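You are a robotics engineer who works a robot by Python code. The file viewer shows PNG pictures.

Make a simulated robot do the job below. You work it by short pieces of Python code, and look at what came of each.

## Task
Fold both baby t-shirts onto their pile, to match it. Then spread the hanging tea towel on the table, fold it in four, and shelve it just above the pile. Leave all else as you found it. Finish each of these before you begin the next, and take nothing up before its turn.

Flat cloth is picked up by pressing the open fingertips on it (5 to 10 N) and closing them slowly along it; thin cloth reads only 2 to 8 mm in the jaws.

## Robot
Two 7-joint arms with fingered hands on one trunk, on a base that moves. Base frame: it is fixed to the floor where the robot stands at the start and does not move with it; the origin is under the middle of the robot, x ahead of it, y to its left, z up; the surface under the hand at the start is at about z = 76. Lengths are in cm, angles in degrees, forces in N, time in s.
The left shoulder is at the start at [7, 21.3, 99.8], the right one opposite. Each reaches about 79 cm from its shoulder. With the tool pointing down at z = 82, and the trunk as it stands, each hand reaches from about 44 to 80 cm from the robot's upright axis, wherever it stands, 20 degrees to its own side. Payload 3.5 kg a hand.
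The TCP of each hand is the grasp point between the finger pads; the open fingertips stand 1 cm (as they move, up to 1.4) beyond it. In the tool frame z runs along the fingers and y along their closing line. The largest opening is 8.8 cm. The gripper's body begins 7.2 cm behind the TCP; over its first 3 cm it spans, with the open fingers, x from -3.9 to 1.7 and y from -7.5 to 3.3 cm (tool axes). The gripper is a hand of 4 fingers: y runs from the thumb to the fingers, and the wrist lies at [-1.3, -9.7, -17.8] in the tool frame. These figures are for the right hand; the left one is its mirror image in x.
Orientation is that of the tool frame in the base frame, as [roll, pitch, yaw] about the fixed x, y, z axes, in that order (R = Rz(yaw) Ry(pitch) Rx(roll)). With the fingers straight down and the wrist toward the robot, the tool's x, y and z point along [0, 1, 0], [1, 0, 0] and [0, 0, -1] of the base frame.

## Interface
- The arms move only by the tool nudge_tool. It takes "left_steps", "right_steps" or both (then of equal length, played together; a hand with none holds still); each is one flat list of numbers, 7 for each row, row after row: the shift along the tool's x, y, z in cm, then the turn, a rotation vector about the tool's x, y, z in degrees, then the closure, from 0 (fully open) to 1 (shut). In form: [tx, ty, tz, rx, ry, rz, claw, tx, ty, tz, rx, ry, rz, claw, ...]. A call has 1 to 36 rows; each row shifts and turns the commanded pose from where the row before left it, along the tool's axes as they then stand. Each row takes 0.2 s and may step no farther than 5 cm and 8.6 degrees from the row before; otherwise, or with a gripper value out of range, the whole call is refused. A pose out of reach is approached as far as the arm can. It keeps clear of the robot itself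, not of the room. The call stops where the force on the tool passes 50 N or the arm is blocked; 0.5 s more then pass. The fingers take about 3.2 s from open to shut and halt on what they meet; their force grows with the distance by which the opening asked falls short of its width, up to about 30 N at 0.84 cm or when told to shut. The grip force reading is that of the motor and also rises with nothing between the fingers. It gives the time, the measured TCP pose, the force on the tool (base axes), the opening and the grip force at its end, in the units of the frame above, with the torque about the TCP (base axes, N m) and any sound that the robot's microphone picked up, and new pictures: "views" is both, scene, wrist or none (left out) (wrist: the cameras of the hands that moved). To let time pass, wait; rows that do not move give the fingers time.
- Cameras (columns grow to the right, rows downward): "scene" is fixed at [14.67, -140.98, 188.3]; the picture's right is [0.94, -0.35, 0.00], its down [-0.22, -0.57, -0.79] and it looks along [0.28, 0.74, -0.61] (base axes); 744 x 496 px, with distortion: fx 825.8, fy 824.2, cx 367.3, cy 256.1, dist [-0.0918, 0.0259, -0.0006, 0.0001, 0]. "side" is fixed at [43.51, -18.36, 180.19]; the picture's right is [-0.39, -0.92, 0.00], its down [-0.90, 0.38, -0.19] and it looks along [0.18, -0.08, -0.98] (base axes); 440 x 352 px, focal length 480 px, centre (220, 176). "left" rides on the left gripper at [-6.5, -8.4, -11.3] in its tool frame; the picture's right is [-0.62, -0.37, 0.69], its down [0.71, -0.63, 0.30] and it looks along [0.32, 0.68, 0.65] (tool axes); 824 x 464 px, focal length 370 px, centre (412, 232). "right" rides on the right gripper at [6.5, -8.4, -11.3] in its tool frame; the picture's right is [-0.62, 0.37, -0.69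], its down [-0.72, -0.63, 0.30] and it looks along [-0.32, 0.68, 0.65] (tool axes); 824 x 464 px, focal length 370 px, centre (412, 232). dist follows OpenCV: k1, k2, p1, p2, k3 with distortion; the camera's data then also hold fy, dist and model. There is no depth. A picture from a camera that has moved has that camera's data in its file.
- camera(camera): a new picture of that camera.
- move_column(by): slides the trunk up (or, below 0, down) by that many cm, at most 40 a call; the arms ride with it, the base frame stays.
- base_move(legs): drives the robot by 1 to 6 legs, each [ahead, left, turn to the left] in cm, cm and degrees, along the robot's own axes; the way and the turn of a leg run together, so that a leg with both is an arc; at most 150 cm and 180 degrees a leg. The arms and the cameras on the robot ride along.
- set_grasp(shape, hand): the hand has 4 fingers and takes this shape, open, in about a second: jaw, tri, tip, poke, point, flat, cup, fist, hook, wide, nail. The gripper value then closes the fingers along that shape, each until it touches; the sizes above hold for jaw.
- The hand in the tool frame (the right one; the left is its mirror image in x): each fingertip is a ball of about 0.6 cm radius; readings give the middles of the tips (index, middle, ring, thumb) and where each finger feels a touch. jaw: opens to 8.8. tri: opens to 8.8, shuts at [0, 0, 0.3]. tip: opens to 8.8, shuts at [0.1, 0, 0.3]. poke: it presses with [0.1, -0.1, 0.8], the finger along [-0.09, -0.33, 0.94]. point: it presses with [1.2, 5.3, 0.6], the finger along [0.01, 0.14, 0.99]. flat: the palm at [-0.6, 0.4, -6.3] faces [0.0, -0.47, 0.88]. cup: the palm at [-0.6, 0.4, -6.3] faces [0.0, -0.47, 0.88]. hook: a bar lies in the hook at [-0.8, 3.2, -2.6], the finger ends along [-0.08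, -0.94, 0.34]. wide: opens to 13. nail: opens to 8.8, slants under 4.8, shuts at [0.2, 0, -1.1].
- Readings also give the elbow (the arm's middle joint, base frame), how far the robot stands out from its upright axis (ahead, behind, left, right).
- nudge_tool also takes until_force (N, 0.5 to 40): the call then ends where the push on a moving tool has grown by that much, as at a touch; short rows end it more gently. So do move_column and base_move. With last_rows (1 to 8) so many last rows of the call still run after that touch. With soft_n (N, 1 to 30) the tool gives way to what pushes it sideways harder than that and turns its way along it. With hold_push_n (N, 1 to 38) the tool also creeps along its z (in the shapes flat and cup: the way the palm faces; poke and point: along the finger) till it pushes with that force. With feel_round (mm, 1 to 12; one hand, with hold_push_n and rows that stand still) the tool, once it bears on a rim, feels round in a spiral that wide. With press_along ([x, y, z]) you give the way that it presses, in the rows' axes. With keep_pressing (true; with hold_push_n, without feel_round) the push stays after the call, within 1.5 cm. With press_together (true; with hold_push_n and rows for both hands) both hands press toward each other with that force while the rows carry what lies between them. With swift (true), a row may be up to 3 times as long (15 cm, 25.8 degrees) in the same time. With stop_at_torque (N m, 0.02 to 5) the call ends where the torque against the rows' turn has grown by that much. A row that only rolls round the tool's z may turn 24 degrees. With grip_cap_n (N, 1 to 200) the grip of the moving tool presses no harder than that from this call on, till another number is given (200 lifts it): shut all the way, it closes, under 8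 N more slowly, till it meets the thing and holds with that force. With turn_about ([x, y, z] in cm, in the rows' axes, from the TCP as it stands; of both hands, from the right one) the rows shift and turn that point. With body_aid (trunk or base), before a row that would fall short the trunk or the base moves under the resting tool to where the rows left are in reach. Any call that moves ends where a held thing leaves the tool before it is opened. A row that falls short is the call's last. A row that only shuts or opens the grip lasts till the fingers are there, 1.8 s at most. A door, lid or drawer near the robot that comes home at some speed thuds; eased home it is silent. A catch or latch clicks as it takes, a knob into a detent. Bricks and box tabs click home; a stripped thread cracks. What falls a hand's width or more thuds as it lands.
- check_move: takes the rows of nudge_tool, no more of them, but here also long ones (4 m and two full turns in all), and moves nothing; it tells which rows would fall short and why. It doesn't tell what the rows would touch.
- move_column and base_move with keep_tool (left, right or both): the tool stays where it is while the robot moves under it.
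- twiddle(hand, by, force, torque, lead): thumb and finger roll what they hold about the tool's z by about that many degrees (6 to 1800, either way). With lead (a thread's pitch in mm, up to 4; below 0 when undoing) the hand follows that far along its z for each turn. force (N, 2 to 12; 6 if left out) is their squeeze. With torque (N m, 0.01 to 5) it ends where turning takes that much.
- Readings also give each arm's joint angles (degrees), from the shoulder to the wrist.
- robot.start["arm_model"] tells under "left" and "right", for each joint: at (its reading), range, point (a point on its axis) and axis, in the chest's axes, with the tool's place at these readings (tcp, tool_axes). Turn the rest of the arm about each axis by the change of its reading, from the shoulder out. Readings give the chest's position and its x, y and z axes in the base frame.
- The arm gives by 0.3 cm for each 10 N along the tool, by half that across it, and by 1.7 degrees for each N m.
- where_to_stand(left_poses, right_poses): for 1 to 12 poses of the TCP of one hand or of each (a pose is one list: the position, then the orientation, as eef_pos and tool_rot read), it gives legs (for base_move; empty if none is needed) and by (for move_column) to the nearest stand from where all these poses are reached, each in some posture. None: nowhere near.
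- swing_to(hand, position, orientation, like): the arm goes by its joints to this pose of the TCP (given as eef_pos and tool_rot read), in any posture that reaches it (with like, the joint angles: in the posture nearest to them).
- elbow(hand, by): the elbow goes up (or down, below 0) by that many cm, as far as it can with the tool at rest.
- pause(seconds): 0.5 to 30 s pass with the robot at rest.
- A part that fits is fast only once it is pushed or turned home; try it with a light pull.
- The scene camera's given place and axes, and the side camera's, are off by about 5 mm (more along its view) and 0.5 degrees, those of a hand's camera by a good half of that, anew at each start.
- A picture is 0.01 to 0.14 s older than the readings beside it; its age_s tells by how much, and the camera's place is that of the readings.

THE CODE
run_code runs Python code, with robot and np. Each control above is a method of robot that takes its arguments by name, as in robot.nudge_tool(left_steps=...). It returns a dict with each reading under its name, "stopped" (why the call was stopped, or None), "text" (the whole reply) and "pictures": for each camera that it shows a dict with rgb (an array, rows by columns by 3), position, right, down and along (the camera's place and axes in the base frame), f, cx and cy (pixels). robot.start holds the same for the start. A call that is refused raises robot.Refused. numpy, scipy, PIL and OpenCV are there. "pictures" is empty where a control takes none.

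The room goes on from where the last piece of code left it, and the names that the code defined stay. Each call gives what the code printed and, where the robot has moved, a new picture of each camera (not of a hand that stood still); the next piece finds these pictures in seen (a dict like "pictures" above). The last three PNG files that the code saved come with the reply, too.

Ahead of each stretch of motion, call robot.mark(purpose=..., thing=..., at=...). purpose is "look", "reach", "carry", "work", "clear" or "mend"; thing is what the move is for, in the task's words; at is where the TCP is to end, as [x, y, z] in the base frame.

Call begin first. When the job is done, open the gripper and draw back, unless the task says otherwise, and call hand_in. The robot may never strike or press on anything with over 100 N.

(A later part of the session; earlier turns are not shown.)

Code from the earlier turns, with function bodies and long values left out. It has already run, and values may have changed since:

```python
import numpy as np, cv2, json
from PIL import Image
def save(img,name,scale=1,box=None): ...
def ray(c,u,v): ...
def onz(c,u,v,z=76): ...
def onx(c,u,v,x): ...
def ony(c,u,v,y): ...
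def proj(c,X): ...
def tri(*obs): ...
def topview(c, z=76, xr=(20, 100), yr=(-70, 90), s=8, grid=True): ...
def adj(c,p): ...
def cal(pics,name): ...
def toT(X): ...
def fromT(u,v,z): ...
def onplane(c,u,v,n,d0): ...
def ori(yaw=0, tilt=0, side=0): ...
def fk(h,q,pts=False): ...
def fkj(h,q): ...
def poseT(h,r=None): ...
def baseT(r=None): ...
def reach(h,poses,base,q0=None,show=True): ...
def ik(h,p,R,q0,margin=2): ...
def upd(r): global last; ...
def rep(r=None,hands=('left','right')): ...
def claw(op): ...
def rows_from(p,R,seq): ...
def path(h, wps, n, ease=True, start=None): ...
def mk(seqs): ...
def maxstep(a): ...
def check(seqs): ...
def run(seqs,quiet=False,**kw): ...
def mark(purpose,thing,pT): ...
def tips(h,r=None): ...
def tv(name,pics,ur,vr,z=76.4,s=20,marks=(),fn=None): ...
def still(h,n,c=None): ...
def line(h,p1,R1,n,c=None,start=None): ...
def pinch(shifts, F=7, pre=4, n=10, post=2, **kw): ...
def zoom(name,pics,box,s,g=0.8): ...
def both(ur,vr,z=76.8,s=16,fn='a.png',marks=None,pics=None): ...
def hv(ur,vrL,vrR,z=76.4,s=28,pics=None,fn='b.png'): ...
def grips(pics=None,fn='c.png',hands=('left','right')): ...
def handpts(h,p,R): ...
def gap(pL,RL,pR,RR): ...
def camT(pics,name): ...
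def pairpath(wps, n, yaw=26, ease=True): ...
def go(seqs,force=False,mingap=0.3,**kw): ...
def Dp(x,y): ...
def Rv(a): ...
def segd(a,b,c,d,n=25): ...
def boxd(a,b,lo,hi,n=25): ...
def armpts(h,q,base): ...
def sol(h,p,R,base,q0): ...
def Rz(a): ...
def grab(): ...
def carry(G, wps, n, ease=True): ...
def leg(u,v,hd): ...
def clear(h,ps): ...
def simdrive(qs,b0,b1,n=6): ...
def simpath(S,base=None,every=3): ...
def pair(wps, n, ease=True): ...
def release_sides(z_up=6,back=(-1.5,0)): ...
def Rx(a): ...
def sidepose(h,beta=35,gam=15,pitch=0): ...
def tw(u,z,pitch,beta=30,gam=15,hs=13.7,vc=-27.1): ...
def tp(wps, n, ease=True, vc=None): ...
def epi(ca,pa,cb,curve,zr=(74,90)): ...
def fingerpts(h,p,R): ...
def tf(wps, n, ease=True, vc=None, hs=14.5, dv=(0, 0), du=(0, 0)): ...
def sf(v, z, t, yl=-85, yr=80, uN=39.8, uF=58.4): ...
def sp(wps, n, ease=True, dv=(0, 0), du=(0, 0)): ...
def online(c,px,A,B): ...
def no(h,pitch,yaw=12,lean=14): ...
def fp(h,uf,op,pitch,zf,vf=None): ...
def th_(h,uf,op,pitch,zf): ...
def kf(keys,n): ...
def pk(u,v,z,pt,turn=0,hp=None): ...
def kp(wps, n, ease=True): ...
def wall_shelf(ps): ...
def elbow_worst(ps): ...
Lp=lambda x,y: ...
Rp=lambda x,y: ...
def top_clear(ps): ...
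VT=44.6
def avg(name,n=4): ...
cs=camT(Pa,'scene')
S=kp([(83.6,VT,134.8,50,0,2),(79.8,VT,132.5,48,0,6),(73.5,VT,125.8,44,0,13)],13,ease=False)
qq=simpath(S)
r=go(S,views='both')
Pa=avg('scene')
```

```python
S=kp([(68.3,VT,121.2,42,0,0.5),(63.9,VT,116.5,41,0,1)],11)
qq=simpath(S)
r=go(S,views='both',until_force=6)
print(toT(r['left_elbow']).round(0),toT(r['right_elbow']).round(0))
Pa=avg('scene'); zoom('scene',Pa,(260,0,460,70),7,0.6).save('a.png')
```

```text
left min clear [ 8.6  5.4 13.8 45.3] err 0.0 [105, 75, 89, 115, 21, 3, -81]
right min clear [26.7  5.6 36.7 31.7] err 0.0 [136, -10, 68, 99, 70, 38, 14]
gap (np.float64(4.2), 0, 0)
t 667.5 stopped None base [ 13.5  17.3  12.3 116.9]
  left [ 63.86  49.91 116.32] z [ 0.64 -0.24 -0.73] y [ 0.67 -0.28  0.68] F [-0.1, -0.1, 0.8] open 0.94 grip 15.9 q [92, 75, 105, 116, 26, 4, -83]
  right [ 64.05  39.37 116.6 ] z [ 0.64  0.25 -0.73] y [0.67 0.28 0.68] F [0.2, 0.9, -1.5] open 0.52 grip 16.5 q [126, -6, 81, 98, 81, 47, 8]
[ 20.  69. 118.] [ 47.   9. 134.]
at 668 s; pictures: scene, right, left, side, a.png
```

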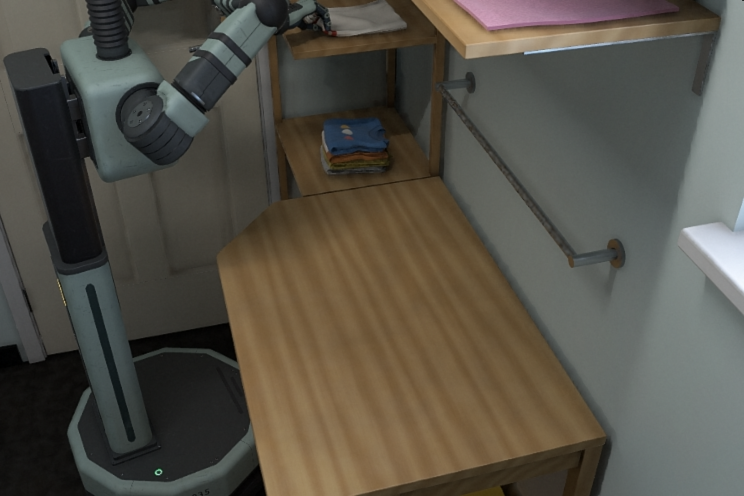

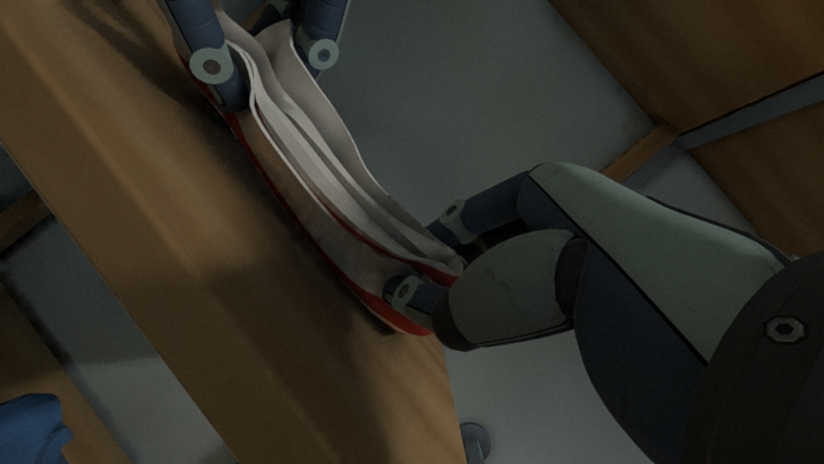

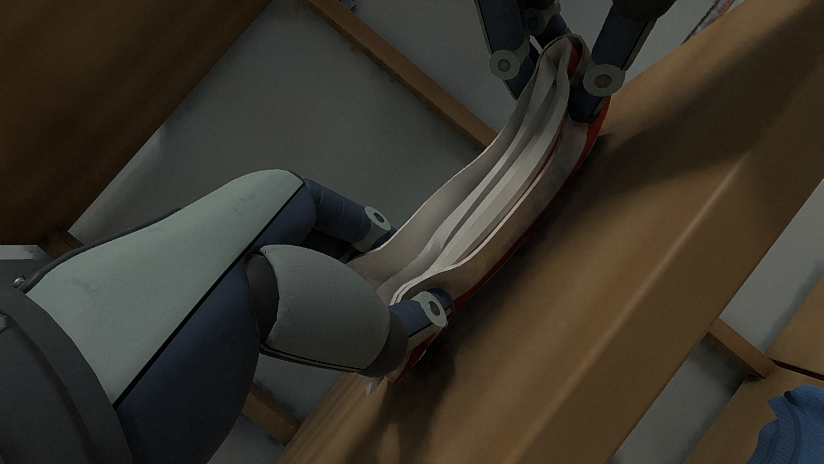

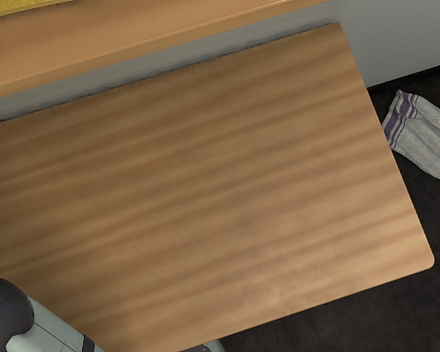

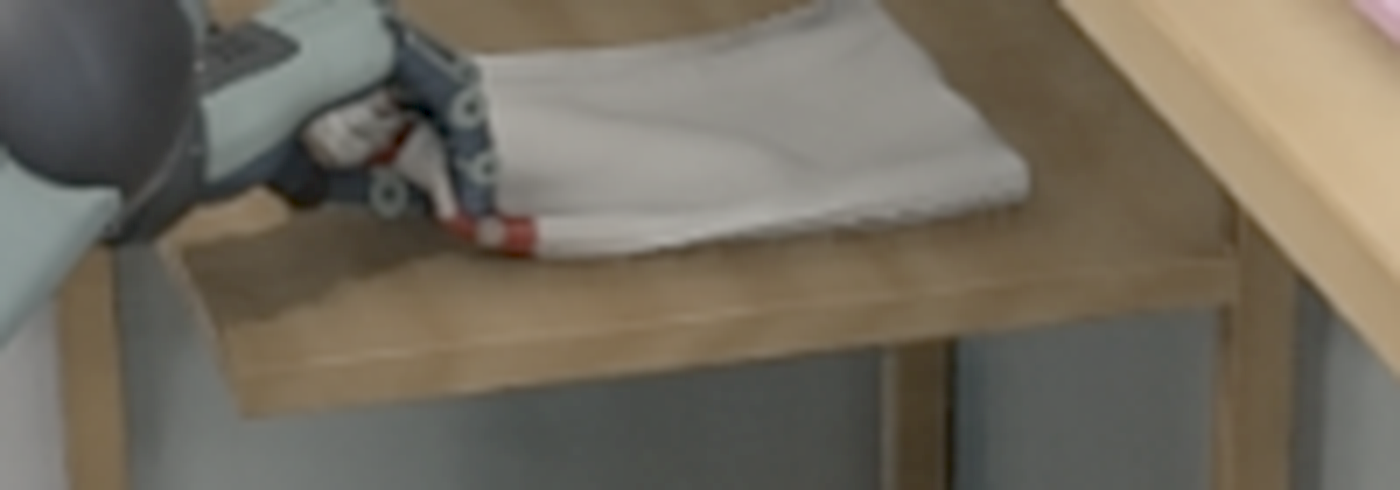

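```python
S={}
for h in ('left','right'):
    S[h]=path(h,[(*pk(63.6,VT,116.5,40)[h],claw(2.0),4),(*pk(62.6,VT,116.7,36)[h],claw(3.6),9)],9,ease=False)
simpath(S)
mark('clear','tea towel',(45,41,116.7))
r=go(S,views='both')
print(toT(r['left_elbow']).round(0),tips('left').round(1),tips('right').round(1))
Pa=avg('scene'); zoom('scene',Pa,(260,0,460,70),7,0.6).save('a.png')
```

```text
left min clear [11.   5.6 13.6 47.4] err 0.0 [108, 75, 91, 115, 30, 1, -76]
right min clear [33.4  5.7 36.7 34.5] err 0.0 [140, -9, 69, 100, 67, 30, 14]
gap (np.float64(4.2), 0, 0)
t 670.2 stopped None base [ 13.5  17.3  12.3 117. ]
  left [ 62.44  49.84 116.64] z [ 0.57 -0.24 -0.78] y [ 0.73 -0.28  0.62] F [-0.7, 0.8, 2.5] open 3.37 grip 0.1 q [96, 75, 106, 116, 34, 2, -77]
  right [ 62.58  39.39 116.92] z [ 0.57  0.24 -0.79] y [0.73 0.29 0.62] F [0.2, 0.6, -1.6] open 3.43 grip 0.1 q [138, -8, 72, 100, 71, 32, 14]
[ 20.  69. 119.] [[ 64.3  48.6 117.9]
 [ 64.7  49.9 117.9]
 [ 65.1  51.3 118.1]
 [ 60.9  50.3 114.9]] [[ 64.3  40.6 118.2]
 [ 64.8  39.4 118.2]
 [ 65.2  38.  118.4]
 [ 61.1  38.7 115.2]]
at 670 s; pictures: scene, right, left, side, a.png
```

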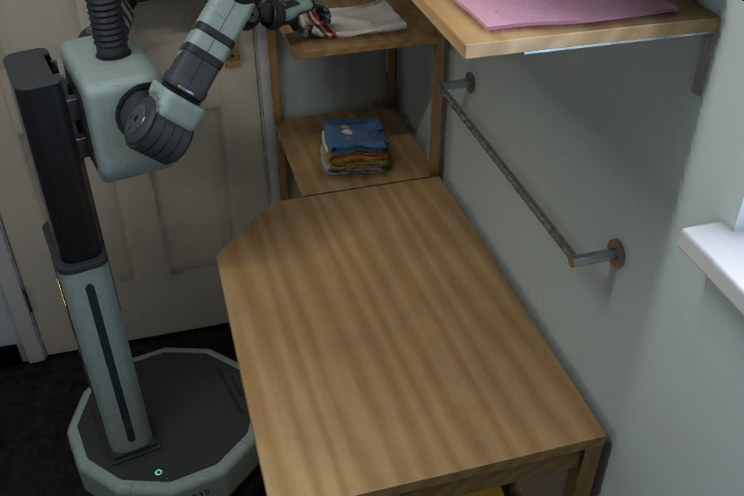

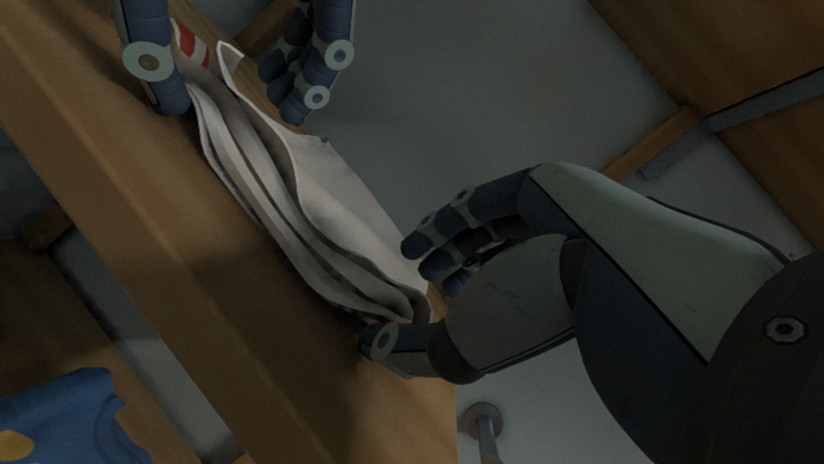

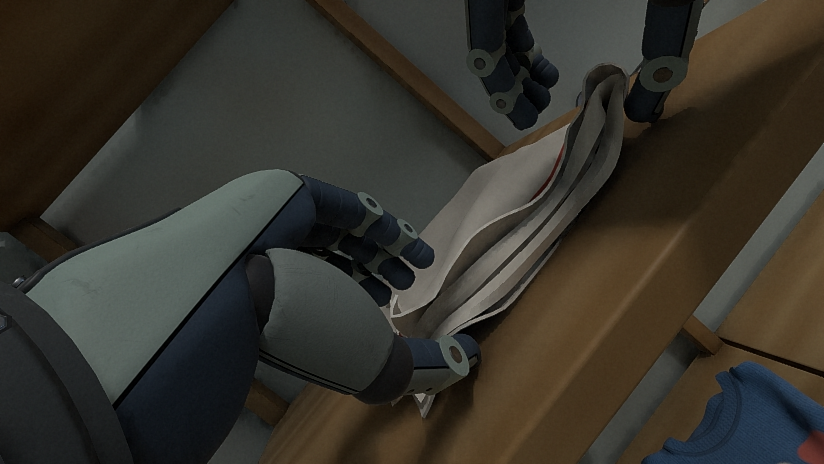

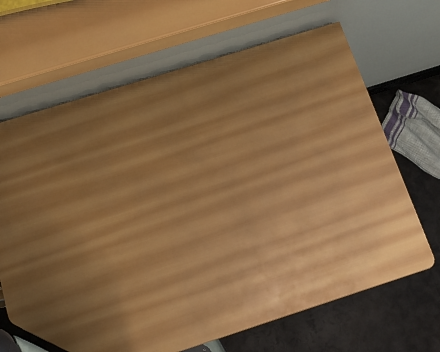

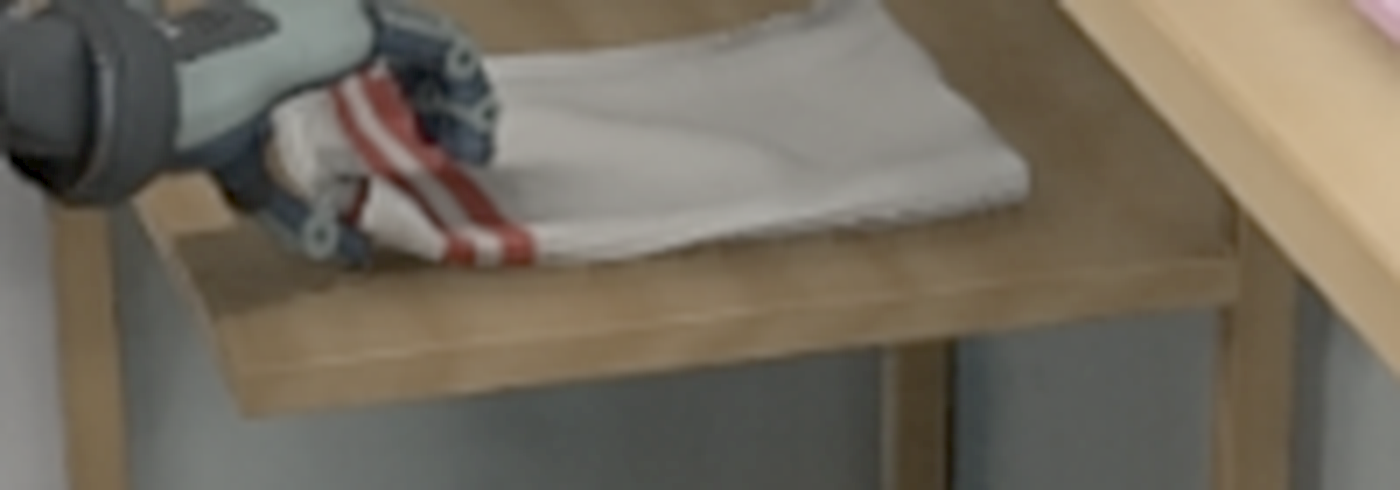

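```python
S={}
for h in ('left','right'):
    S[h]=path(h,[(*pk(61.6,VT,116.85,34)[h],claw(4.0),3),(*pk(60.3,VT,117.0,26)[h],claw(4.6),7)],7,ease=False)
simpath(S)
r=go(S,views='both')
print(toT(r['left_elbow']).round(0),tips('left').round(1),tips('right').round(1))
Pa=avg('scene'); zoom('scene',Pa,(260,0,460,70),7,0.6).save('a.png')
Image.fromarray(np.vstack([r['pictures']['left']['rgb'],r['pictures']['right']['rgb']])).point(lambda v:255*(v/255)**0.55).resize((1236,1392)).save('b.png')
```

```text
left min clear [11.6  7.8 15.4 48.8] err 0.0 [113, 73, 94, 114, 45, -5, -69]
right min clear [33.6  7.9 37.2 36.4] err 0.0 [143, -7, 72, 99, 65, 18, 14]
gap (np.float64(4.2), 0, 0)
t 672.8 stopped None base [ 13.5  17.3  12.3 117. ]
  left [ 60.23  49.87 116.67] z [ 0.42 -0.24 -0.87] y [ 0.83 -0.28  0.48] F [-0.4, -0.1, 0.5] open 4.69 grip 0.1 q [103, 73, 107, 114, 50, -4, -70]
  right [ 60.47  39.36 117.05] z [ 0.43  0.24 -0.87] y [0.83 0.28 0.48] F [0.1, 0.3, -1.4] open 4.54 grip 0.1 q [140, -6, 76, 99, 70, 20, 12]
[ 21.  69. 120.] [[ 62.6  48.6 117.9]
 [ 63.2  49.9 117.7]
 [ 63.6  51.1 117.9]
 [ 57.7  50.7 115. ]] [[ 62.8  40.8 118.1]
 [ 63.3  39.5 118.1]
 [ 63.8  37.9 118.4]
 [ 58.2  38.6 115.3]]
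at 673 s; pictures: scene, right, left, side, a.png, b.png
```

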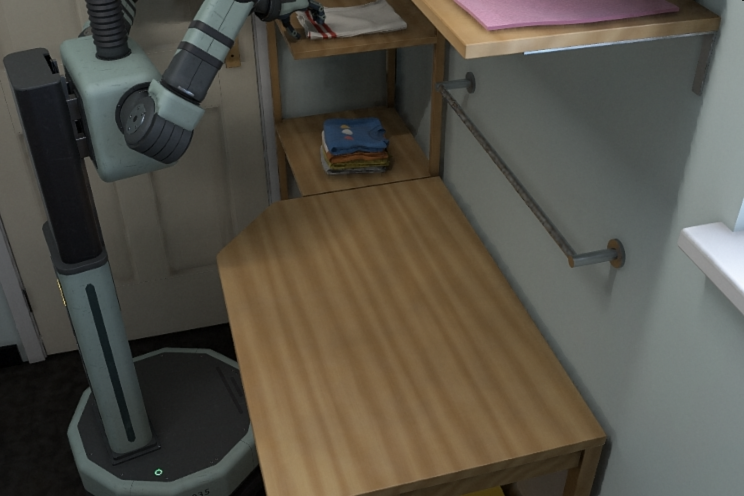

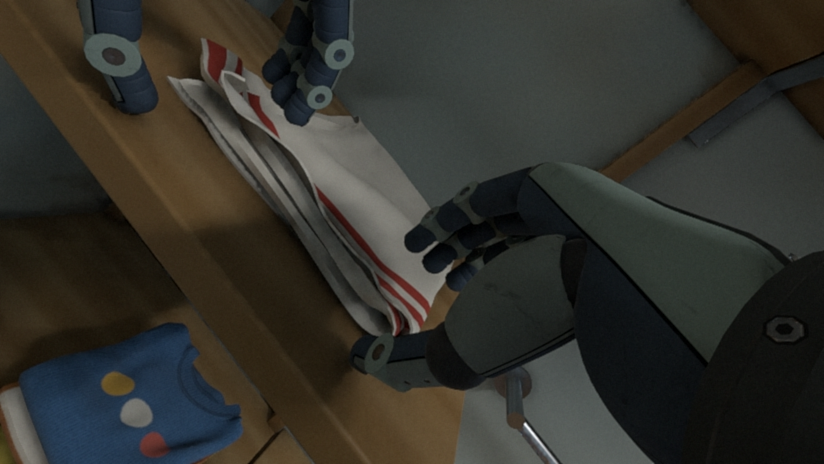

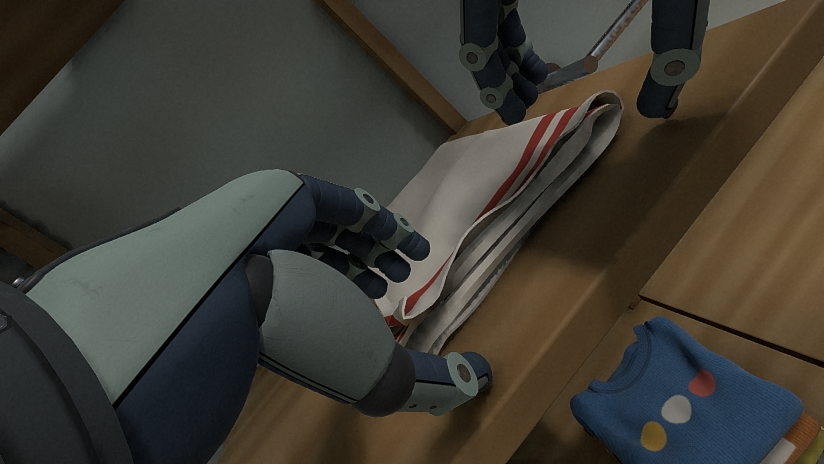

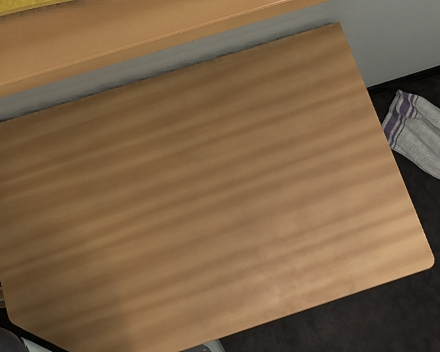

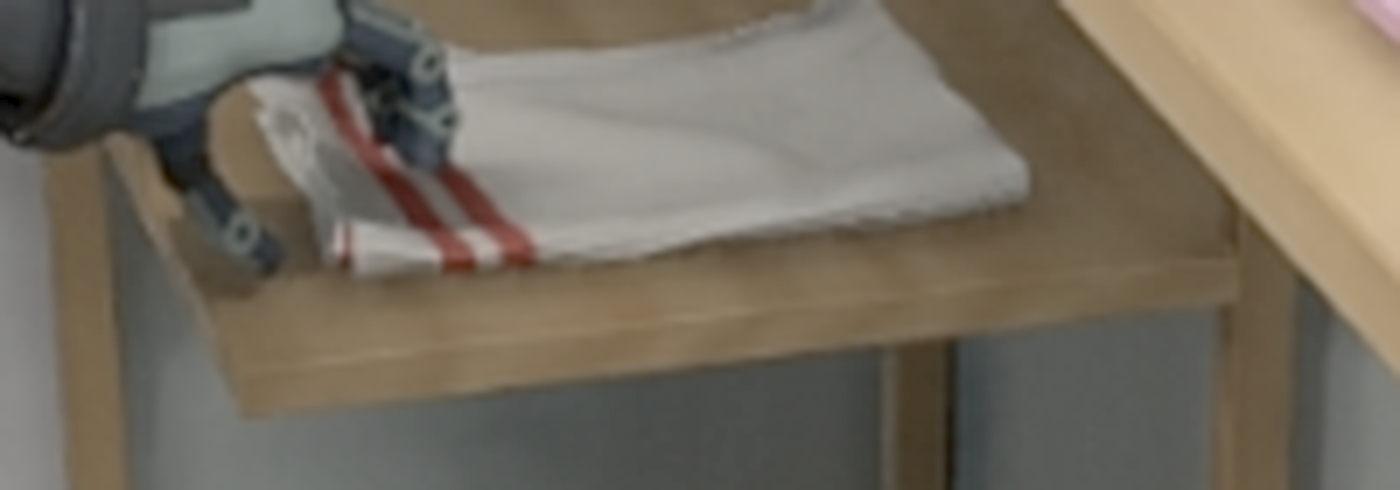

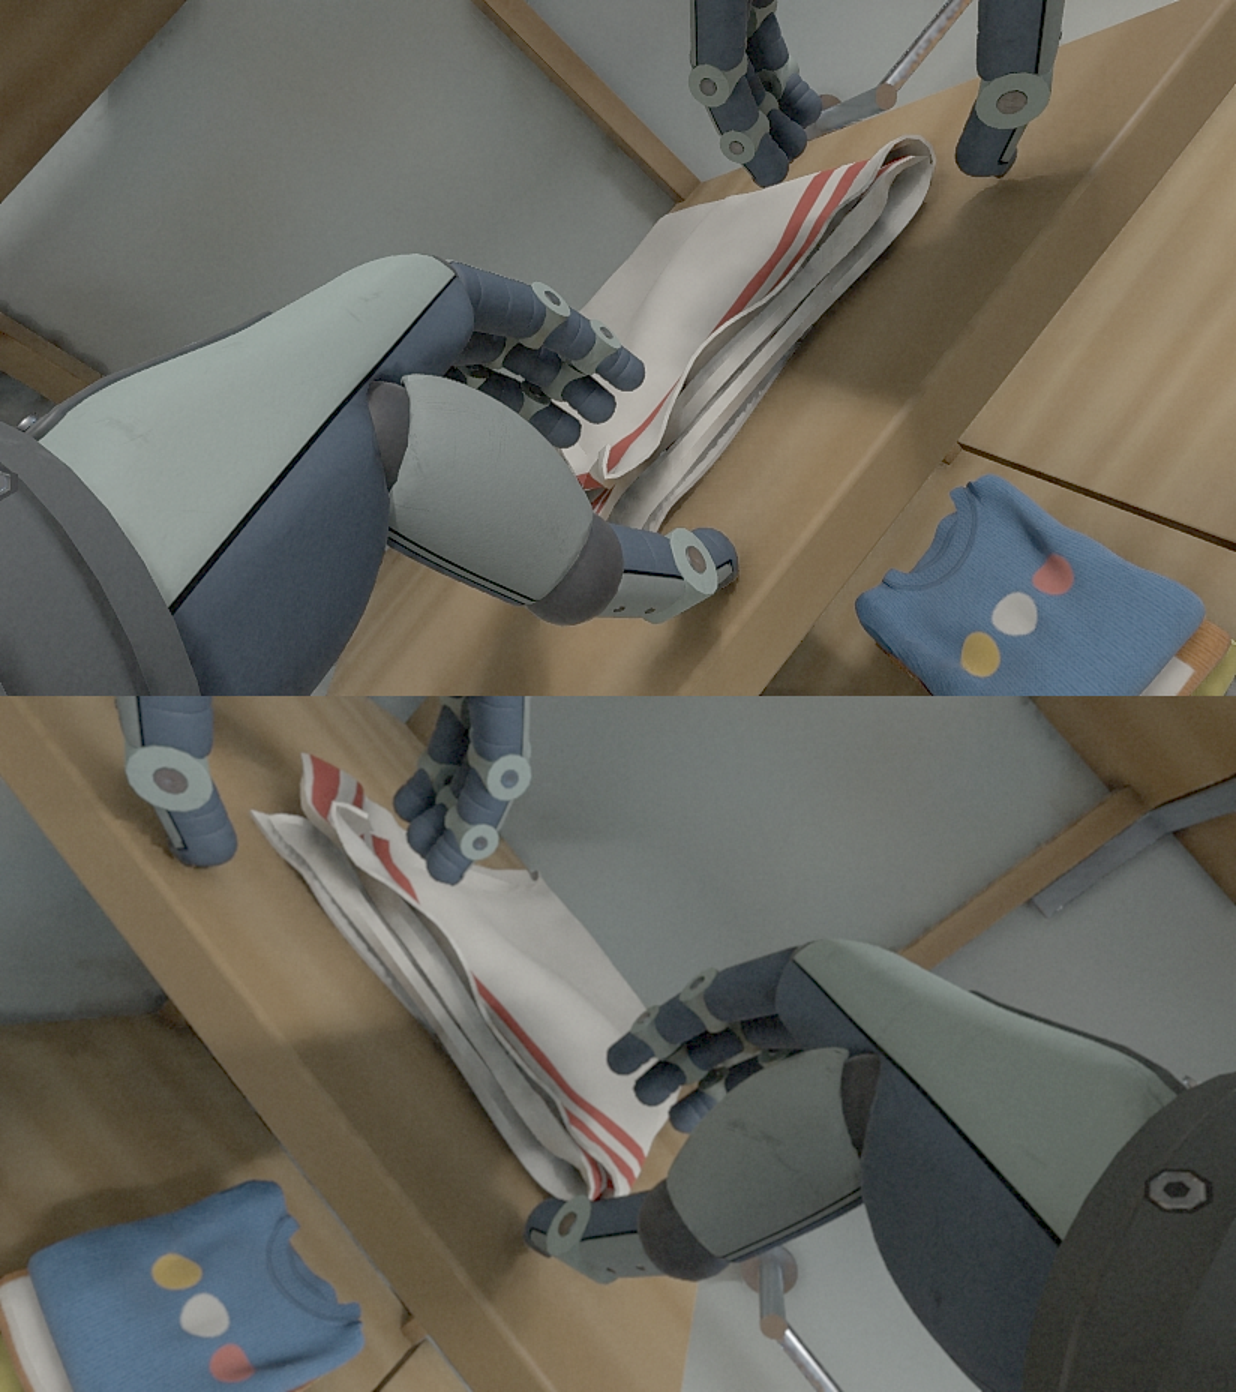

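```python
S={}
for h in ('left','right'):
    S[h]=path(h,[(*pk(57.5,VT,119.3,19,0,5.4)[h],claw(5),0.35),(*pk(49,VT-1,125,8,3,6.2)[h],claw(6),1)],11)
check(S); simpath(S)
mark('clear','tea towel',(49,43.6,125))
r=go(S,views='both')
print(toT(r['left_elbow']).round(0))
Ph=r['pictures']
Pa=avg('scene'); zoom('scene',Pa,(260,0,460,70),7,0.6).save('a.png')
Image.fromarray(np.vstack([Ph['left']['rgb'],Ph['right']['rgb']])).point(lambda v:255*(v/255)**0.6).resize((1236,1392)).save('b.png')
Image.fromarray(np.hstack([tv(n,pp_,(54,93),(29,62),115.0,14) for n,pp_ in (('left',Ph),('right',Ph),('scene',Pa))])).point(lambda v:255*(v/255)**0.6).save('c.png')
```

```text
{'left_steps': (np.float64(1.74), np.float64(2.06)), 'right_steps': (np.float64(1.68), np.float64(2.12))}
every row is in reach
left fingertips at the last pose, as now bent (base frame): [[55.5, 43.6, 125.3], [56.0, 44.9, 125.0], [56.5, 46.3, 125.0], [50.1, 46.1, 124.0]]
right fingertips at the last pose, as now bent (base frame): [[55.3, 34.0, 125.6], [55.7, 32.6, 125.3], [56.1, 31.2, 125.3], [49.9, 32.0, 124.3]]
left min clear [11.9 11.7 17.1 50.9] err 0.0 [150, 69, 82, 111, 75, -29, -54]
right min clear [33.9 11.9 39.2 38.9] err 0.0 [156, 1, 84, 98, 67, -15, 13]
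gap (np.float64(4.3), 0, 0)
t 675.5 stopped None base [ 13.5  17.3  12.3 117. ]
  left [ 48.54  49.73 124.82] z [ 0.15 -0.24 -0.96] y [ 0.95 -0.24  0.2 ] F [-0.1, 0.2, 0.6] open 5.86 grip 0.0 q [140, 69, 97, 111, 81, -27, -55]
  right [ 49.48  37.38 125.21] z [ 0.12  0.25 -0.96] y [0.92 0.33 0.2 ] F [0.3, 0.1, -1.2] open 5.93 grip 0.0 q [153, 1, 89, 97, 72, -12, 12]
[ 18.  67. 127.]
at 676 s; pictures: scene, right, left, side, a.png, b.png, c.png
```

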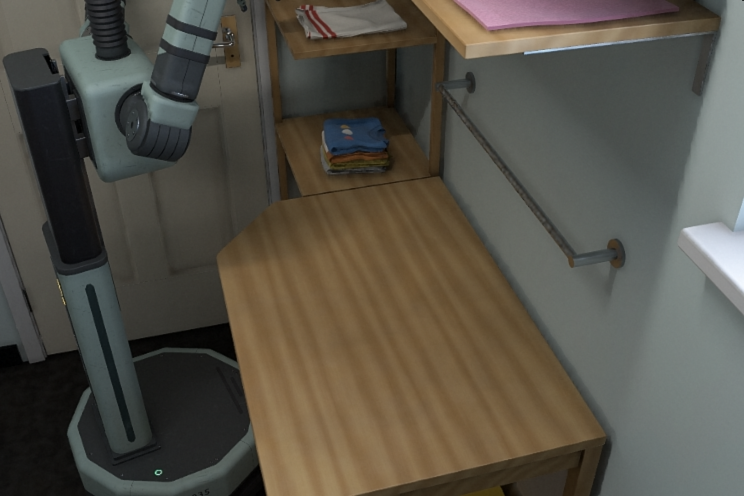

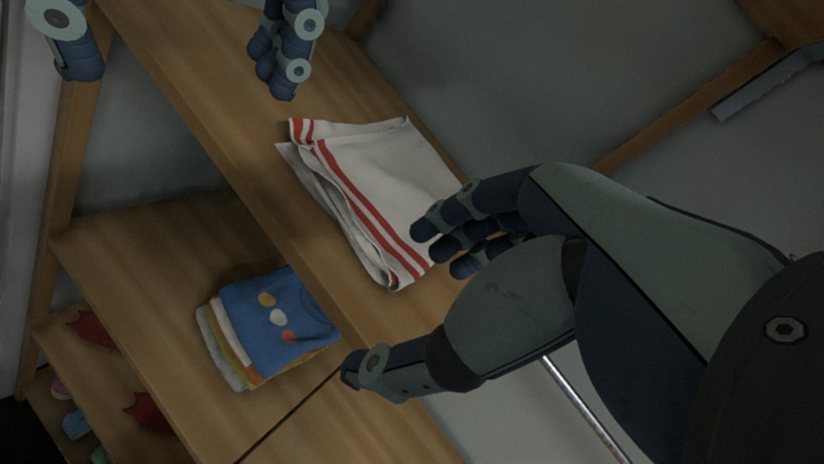

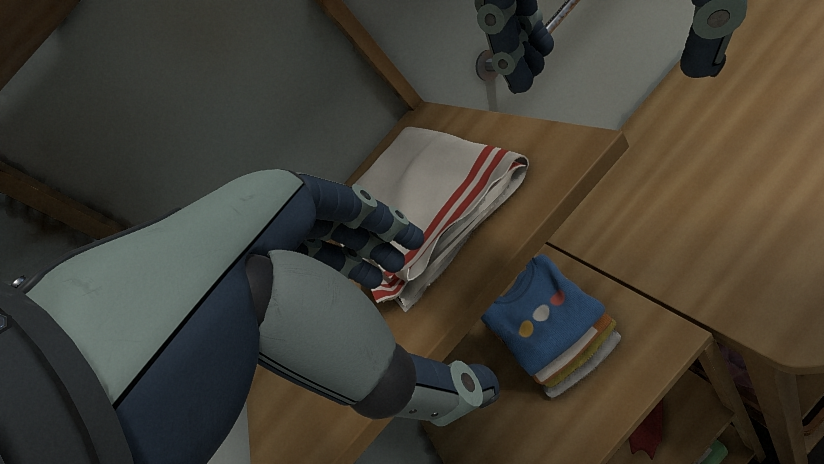

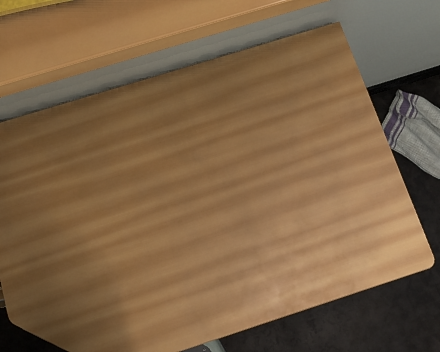

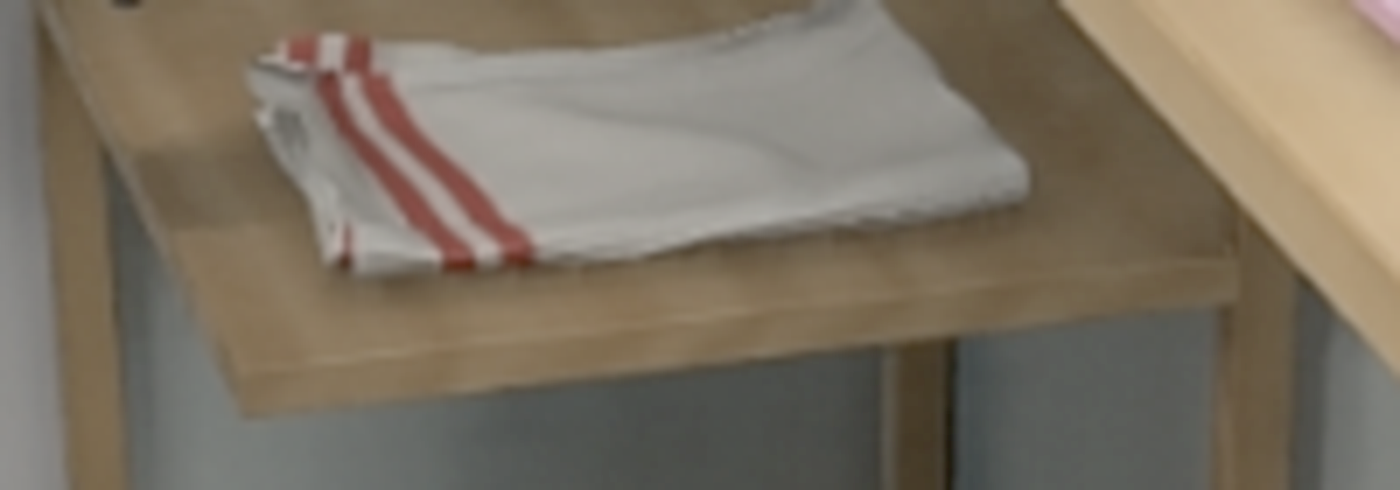

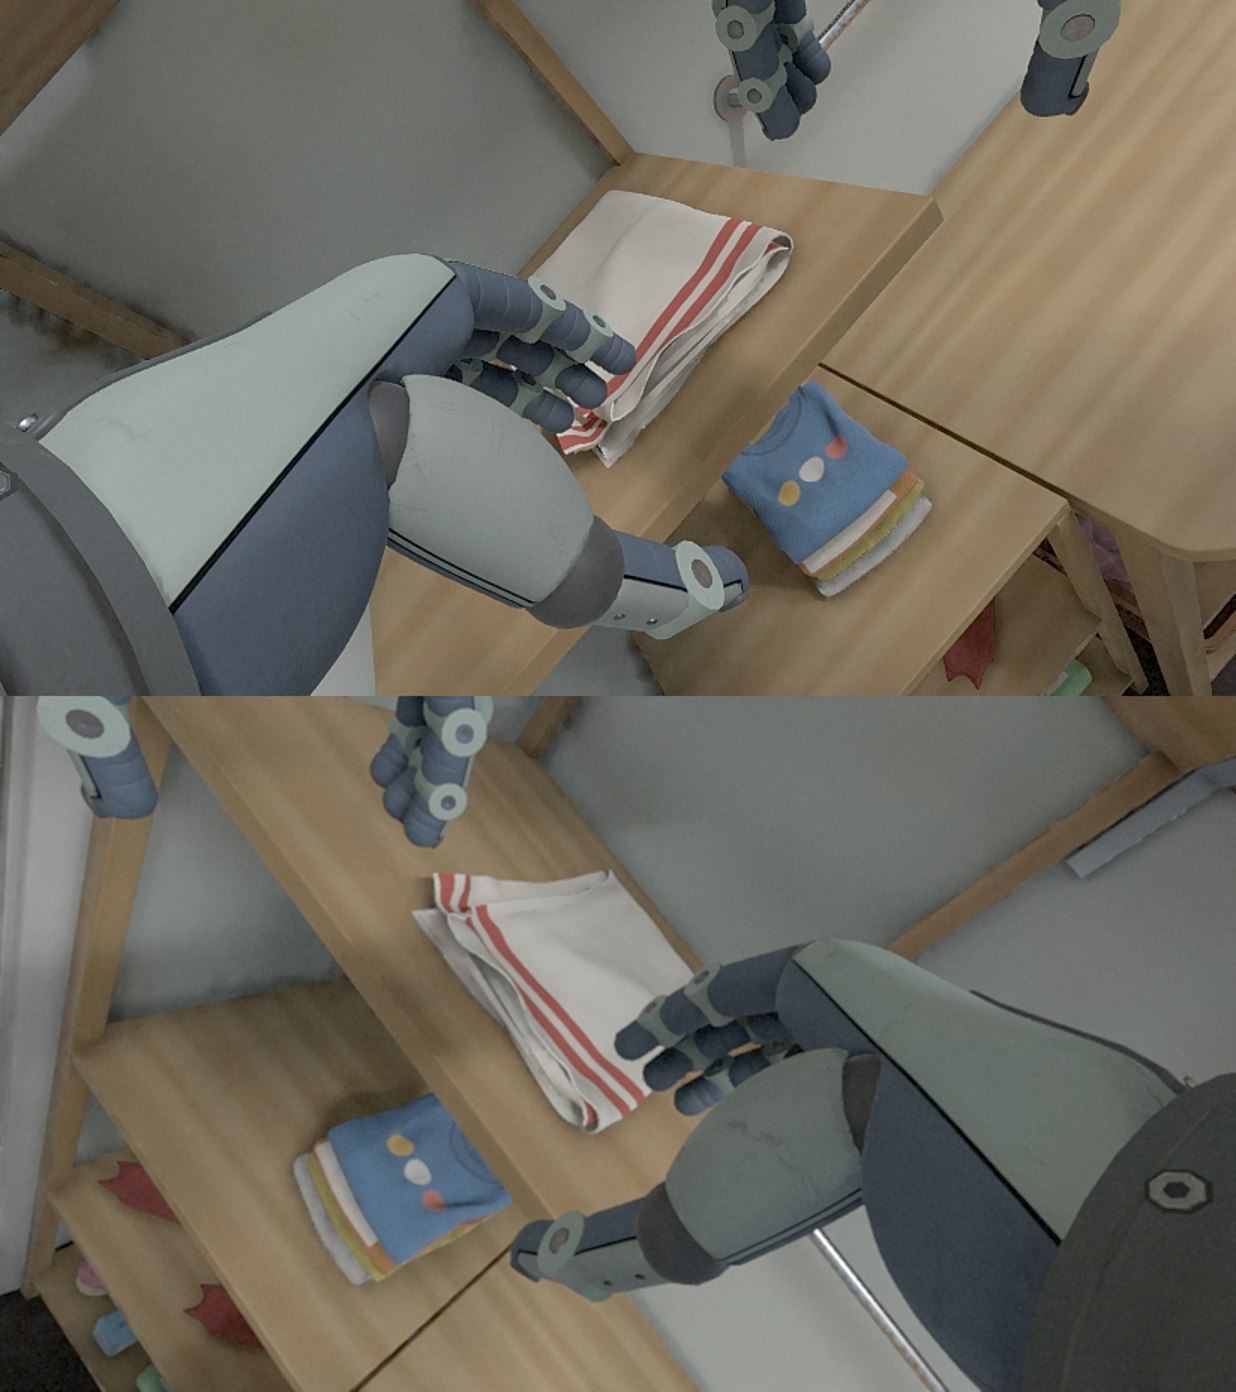

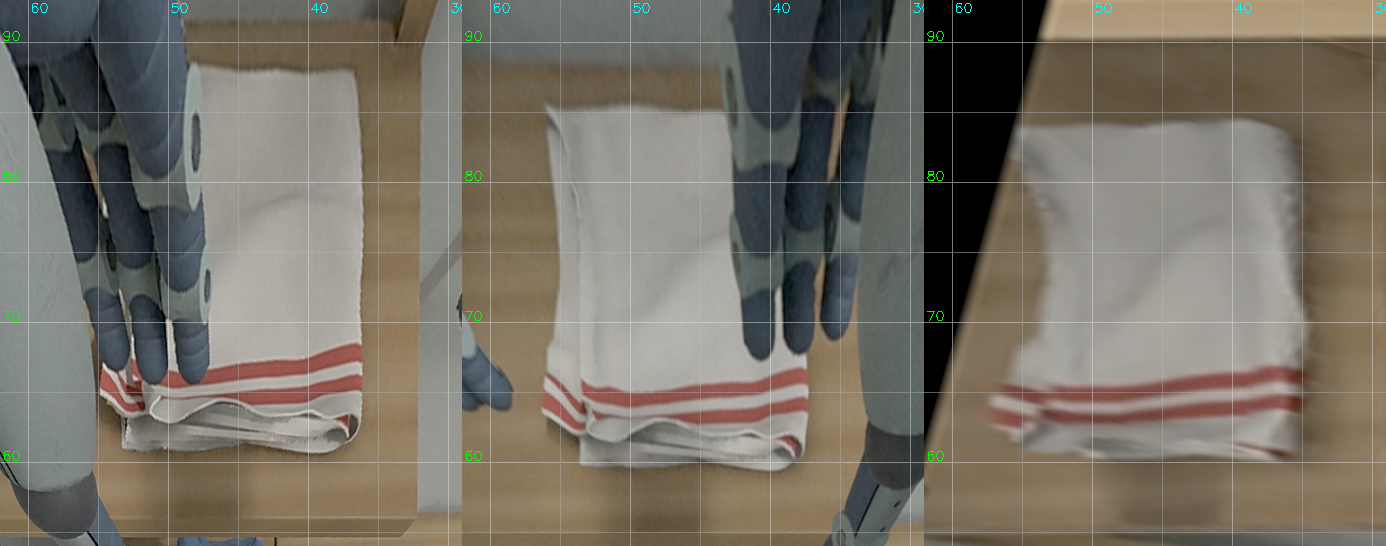

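```python
Pl=avg('left',3); Pr=avg('right',3); cl=camT(Pl,'left'); cr=camT(Pr,'right')
A=zoom('left',Pl,(350,240,450,330),9,0.55); B=zoom('right',Pr,(260,100,360,190),9,0.55)
Image.fromarray(np.hstack([np.array(A),np.array(B)])).save('a.png')
s0=robot.start['pictures']['scene']['rgb']
Image.fromarray(np.vstack([s0,Pa['scene']['rgb']])).resize((1116,1488),Image.LANCZOS).save('b.png')
```

```text
at 676 s; pictures: a.png, b.png
```

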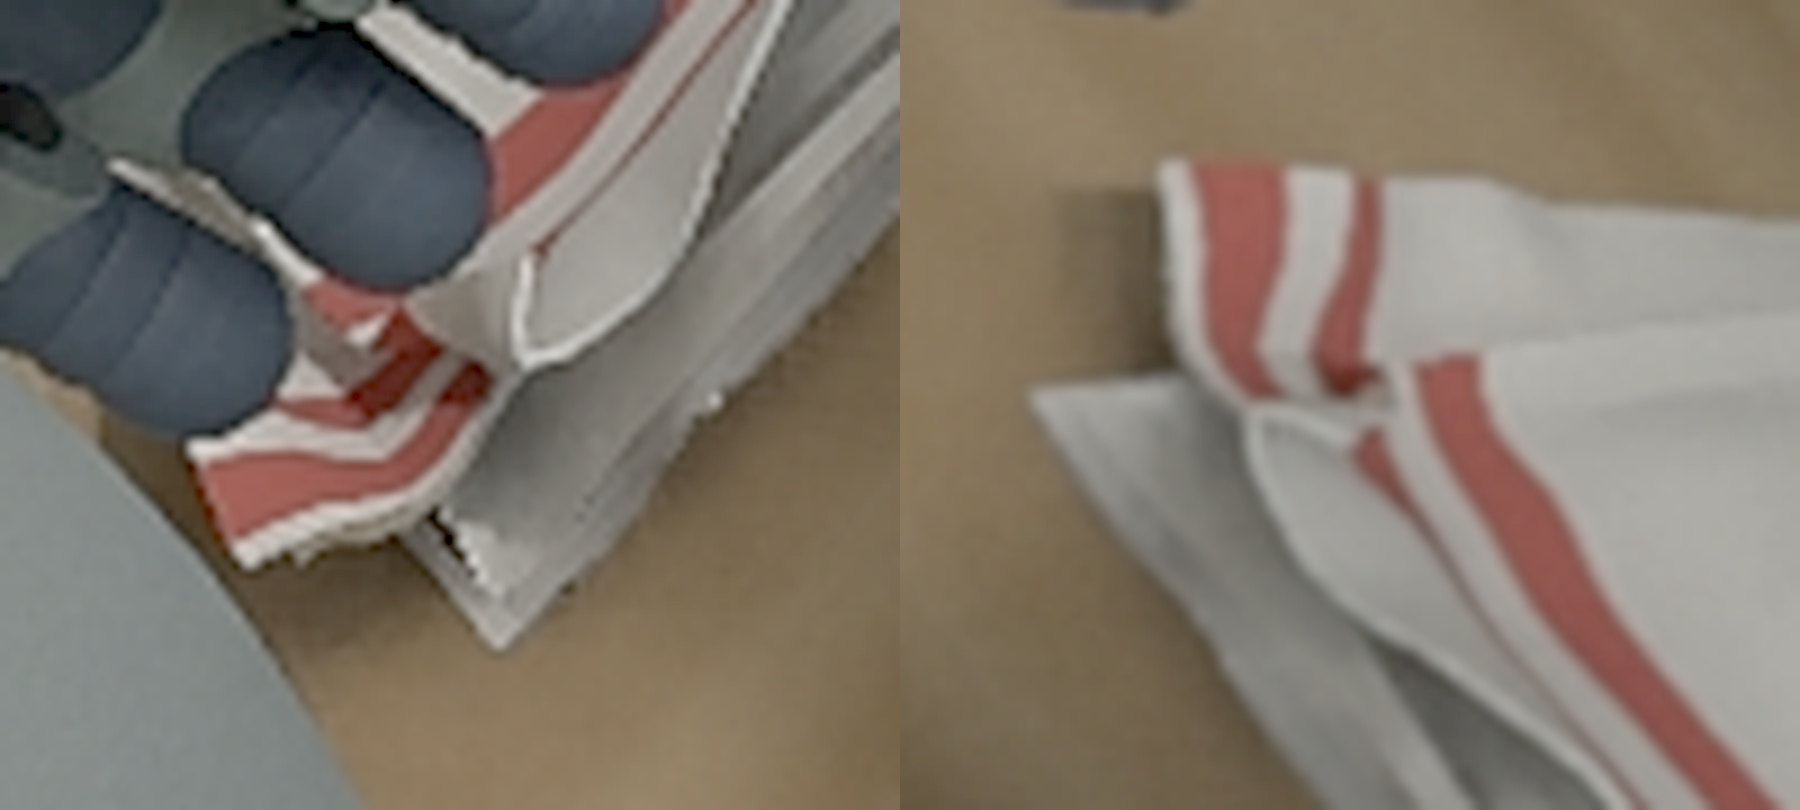

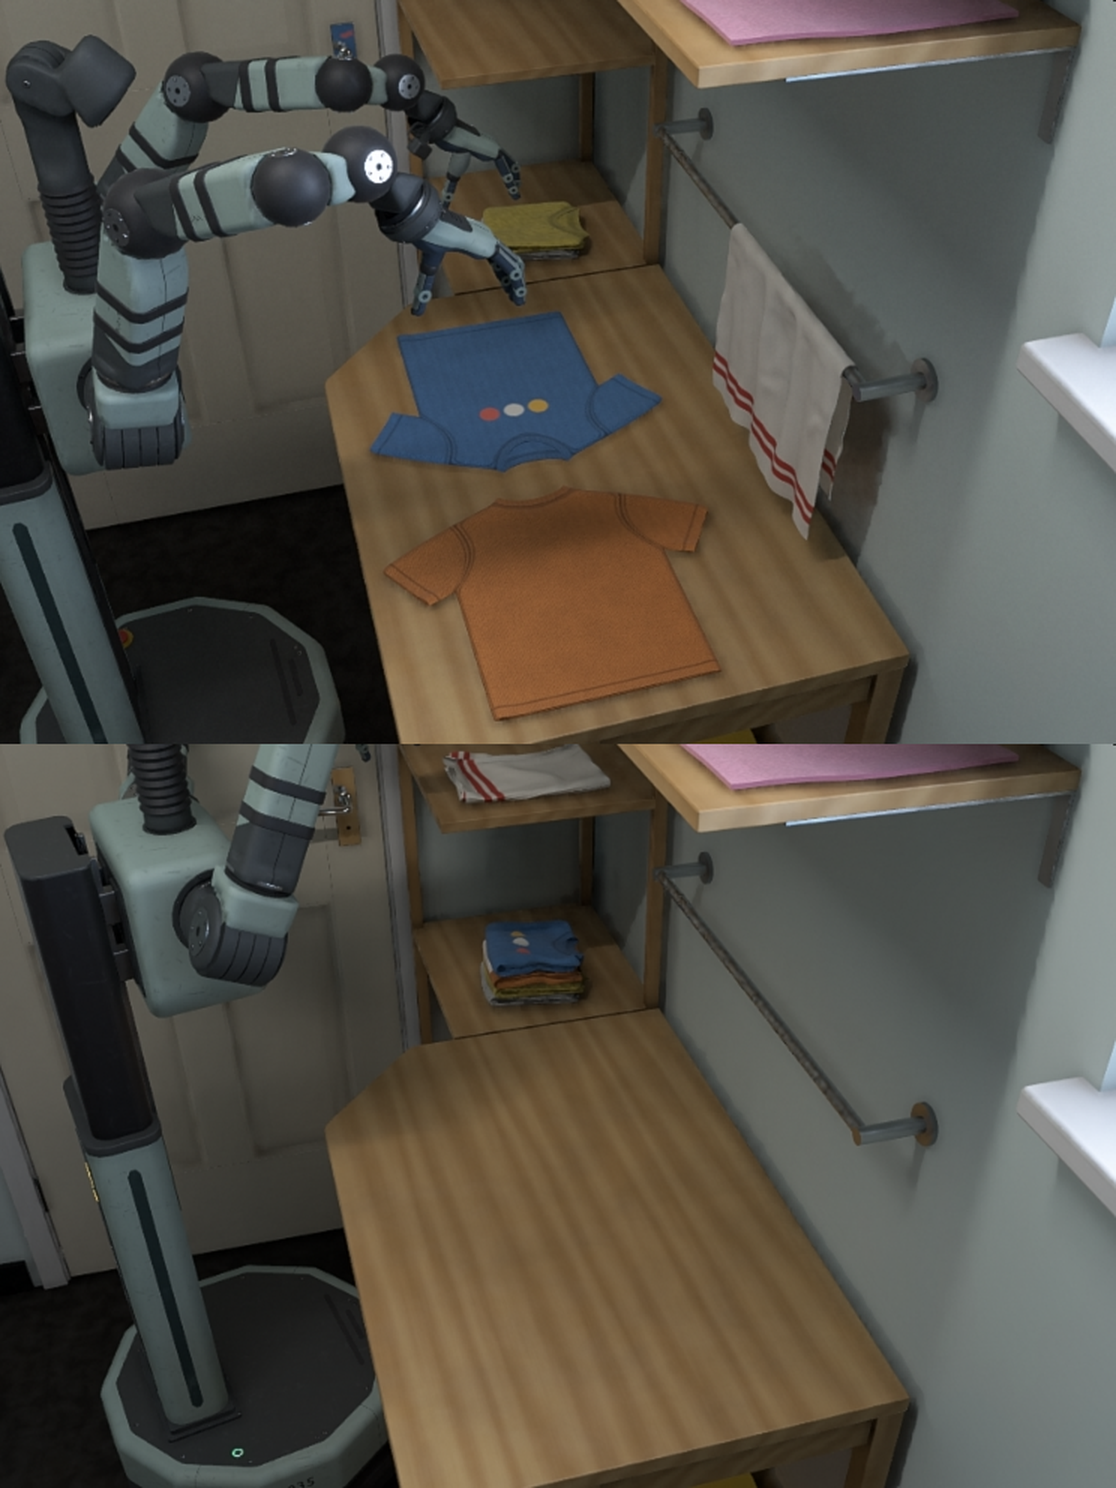

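```python
Lp=lambda x,y:(350+x/9-0.44,240+y/9-0.44); Rp=lambda x,y:(260+(x-900)/9-0.44,100+y/9-0.44)
print('L1',tri((cl,*Lp(500,655)),(cr,*Rp(1028,392))))
print('L3',tri((cl,*Lp(240,568)),(cr,*Rp(1162,162))))
print('L4 bend',tri((cl,*Lp(522,365)),(cr,*Rp(1250,408))),'tip',tri((cl,*Lp(530,255)),(cr,*Rp(1350,440))))
cs=camT(Pa,'scene')
print('near right',onz(cs,260+350/7,272/7,114.6).round(1),'far right',onz(cs,260+1028/7,195/7,114.8).round(1),'far left',onz(cs,260+865/7,2/7,115.5).round(1))
```

```text
L1 (array([ 59.1,  53. , 116.1]), [0.34, 0.34])
L3 (array([ 60.3,  53.9, 118. ]), [0.34, 0.34])
L4 bend (array([ 58.7,  50.8, 118.4]), [0.34, 0.34]) tip (array([ 59. ,  50.1, 118.7]), [0.36, 0.36])
near right [ 60.9  36.5 114.6] far right [ 83.9  36.5 114.8] far left [ 83.1  53.6 115.5]
at 676 s; pictures: none, as the robot has not moved
```

```python
OP=6; c=claw(OP); PT=-2
def fq(h,uf,vf,zf,pt=PT): return fp(h,uf,OP,pt,zf,vf)
S=dict(left=path('left',[(*fq('left',59.5,47.9,121.5,2),c,0.55),(*fq('left',62.3,47.2,118.6),c,1)],9),
       right=path('right',[(*fq('right',62,38.2,122,2),c,0.55),(*fq('right',66.5,38.4,118.4),c,1)],9))
check(S); simpath(S)
mark('mend','tea towel',(59,54,116))
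r=go(S,views='both',mingap=2.4)
Ph=r['pictures']; cl2=camT(Ph,'left')
Image.fromarray(np.vstack([Ph['left']['rgb'],Ph['right']['rgb']])).point(lambda v:255*(v/255)**0.6).resize((1236,1392)).save('b.png')
print(tips('left').round(1),tips('right').round(1),toT(r['left_elbow']).round(0))
```

```text
{'left_steps': (np.float64(1.89), np.float64(1.63)), 'right_steps': (np.float64(2.17), np.float64(1.62))}
every row is in reach
left fingertips at the last pose, as now bent (base frame): [[65.9, 40.1, 118.8], [66.5, 41.5, 118.6], [67.0, 42.7, 118.6], [59.4, 43.3, 118.6]]
right fingertips at the last pose, as now bent (base frame): [[69.4, 33.4, 118.6], [69.7, 32.0, 118.3], [70.0, 30.7, 118.2], [62.5, 31.6, 118.3]]
left min clear [11.7 13.8 23.  47.7] err 0.0 [140, 51, 67, 94, 60, -31, -56]
right min clear [27.7 13.4 43.8 33.3] err 0.0 [139, -1, 69, 78, 57, -16, -1]
gap (np.float64(4.2), 0, 0)
t 677.9 stopped None base [ 13.5  17.3  12.3 116.9]
  left [ 58.68  47.54 118.98] z [-0.03 -0.25 -0.97] y [ 0.96 -0.29  0.04] F [-0.5, 0.2, 0.5] open 5.87 grip 0.0 q [136, 52, 76, 94, 65, -29, -58]
  right [ 62.78  38.09 118.69] z [-0.04  0.24 -0.97] y [0.96 0.28 0.04] F [0.2, 0.1, -1.0] open 5.93 grip 0.0 q [137, 0, 74, 78, 62, -14, -3]
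[[ 62.1  45.9 118.9]
 [ 62.5  47.3 118.6]
 [ 62.8  48.7 118.6]
 [ 55.2  48.5 118.6]] [[ 66.   39.7 118.6]
 [ 66.5  38.3 118.2]
 [ 66.9  36.9 118.3]
 [ 59.3  37.2 118.3]] [ 26.  64. 131.]
at 678 s; pictures: scene, right, left, side, b.png
```

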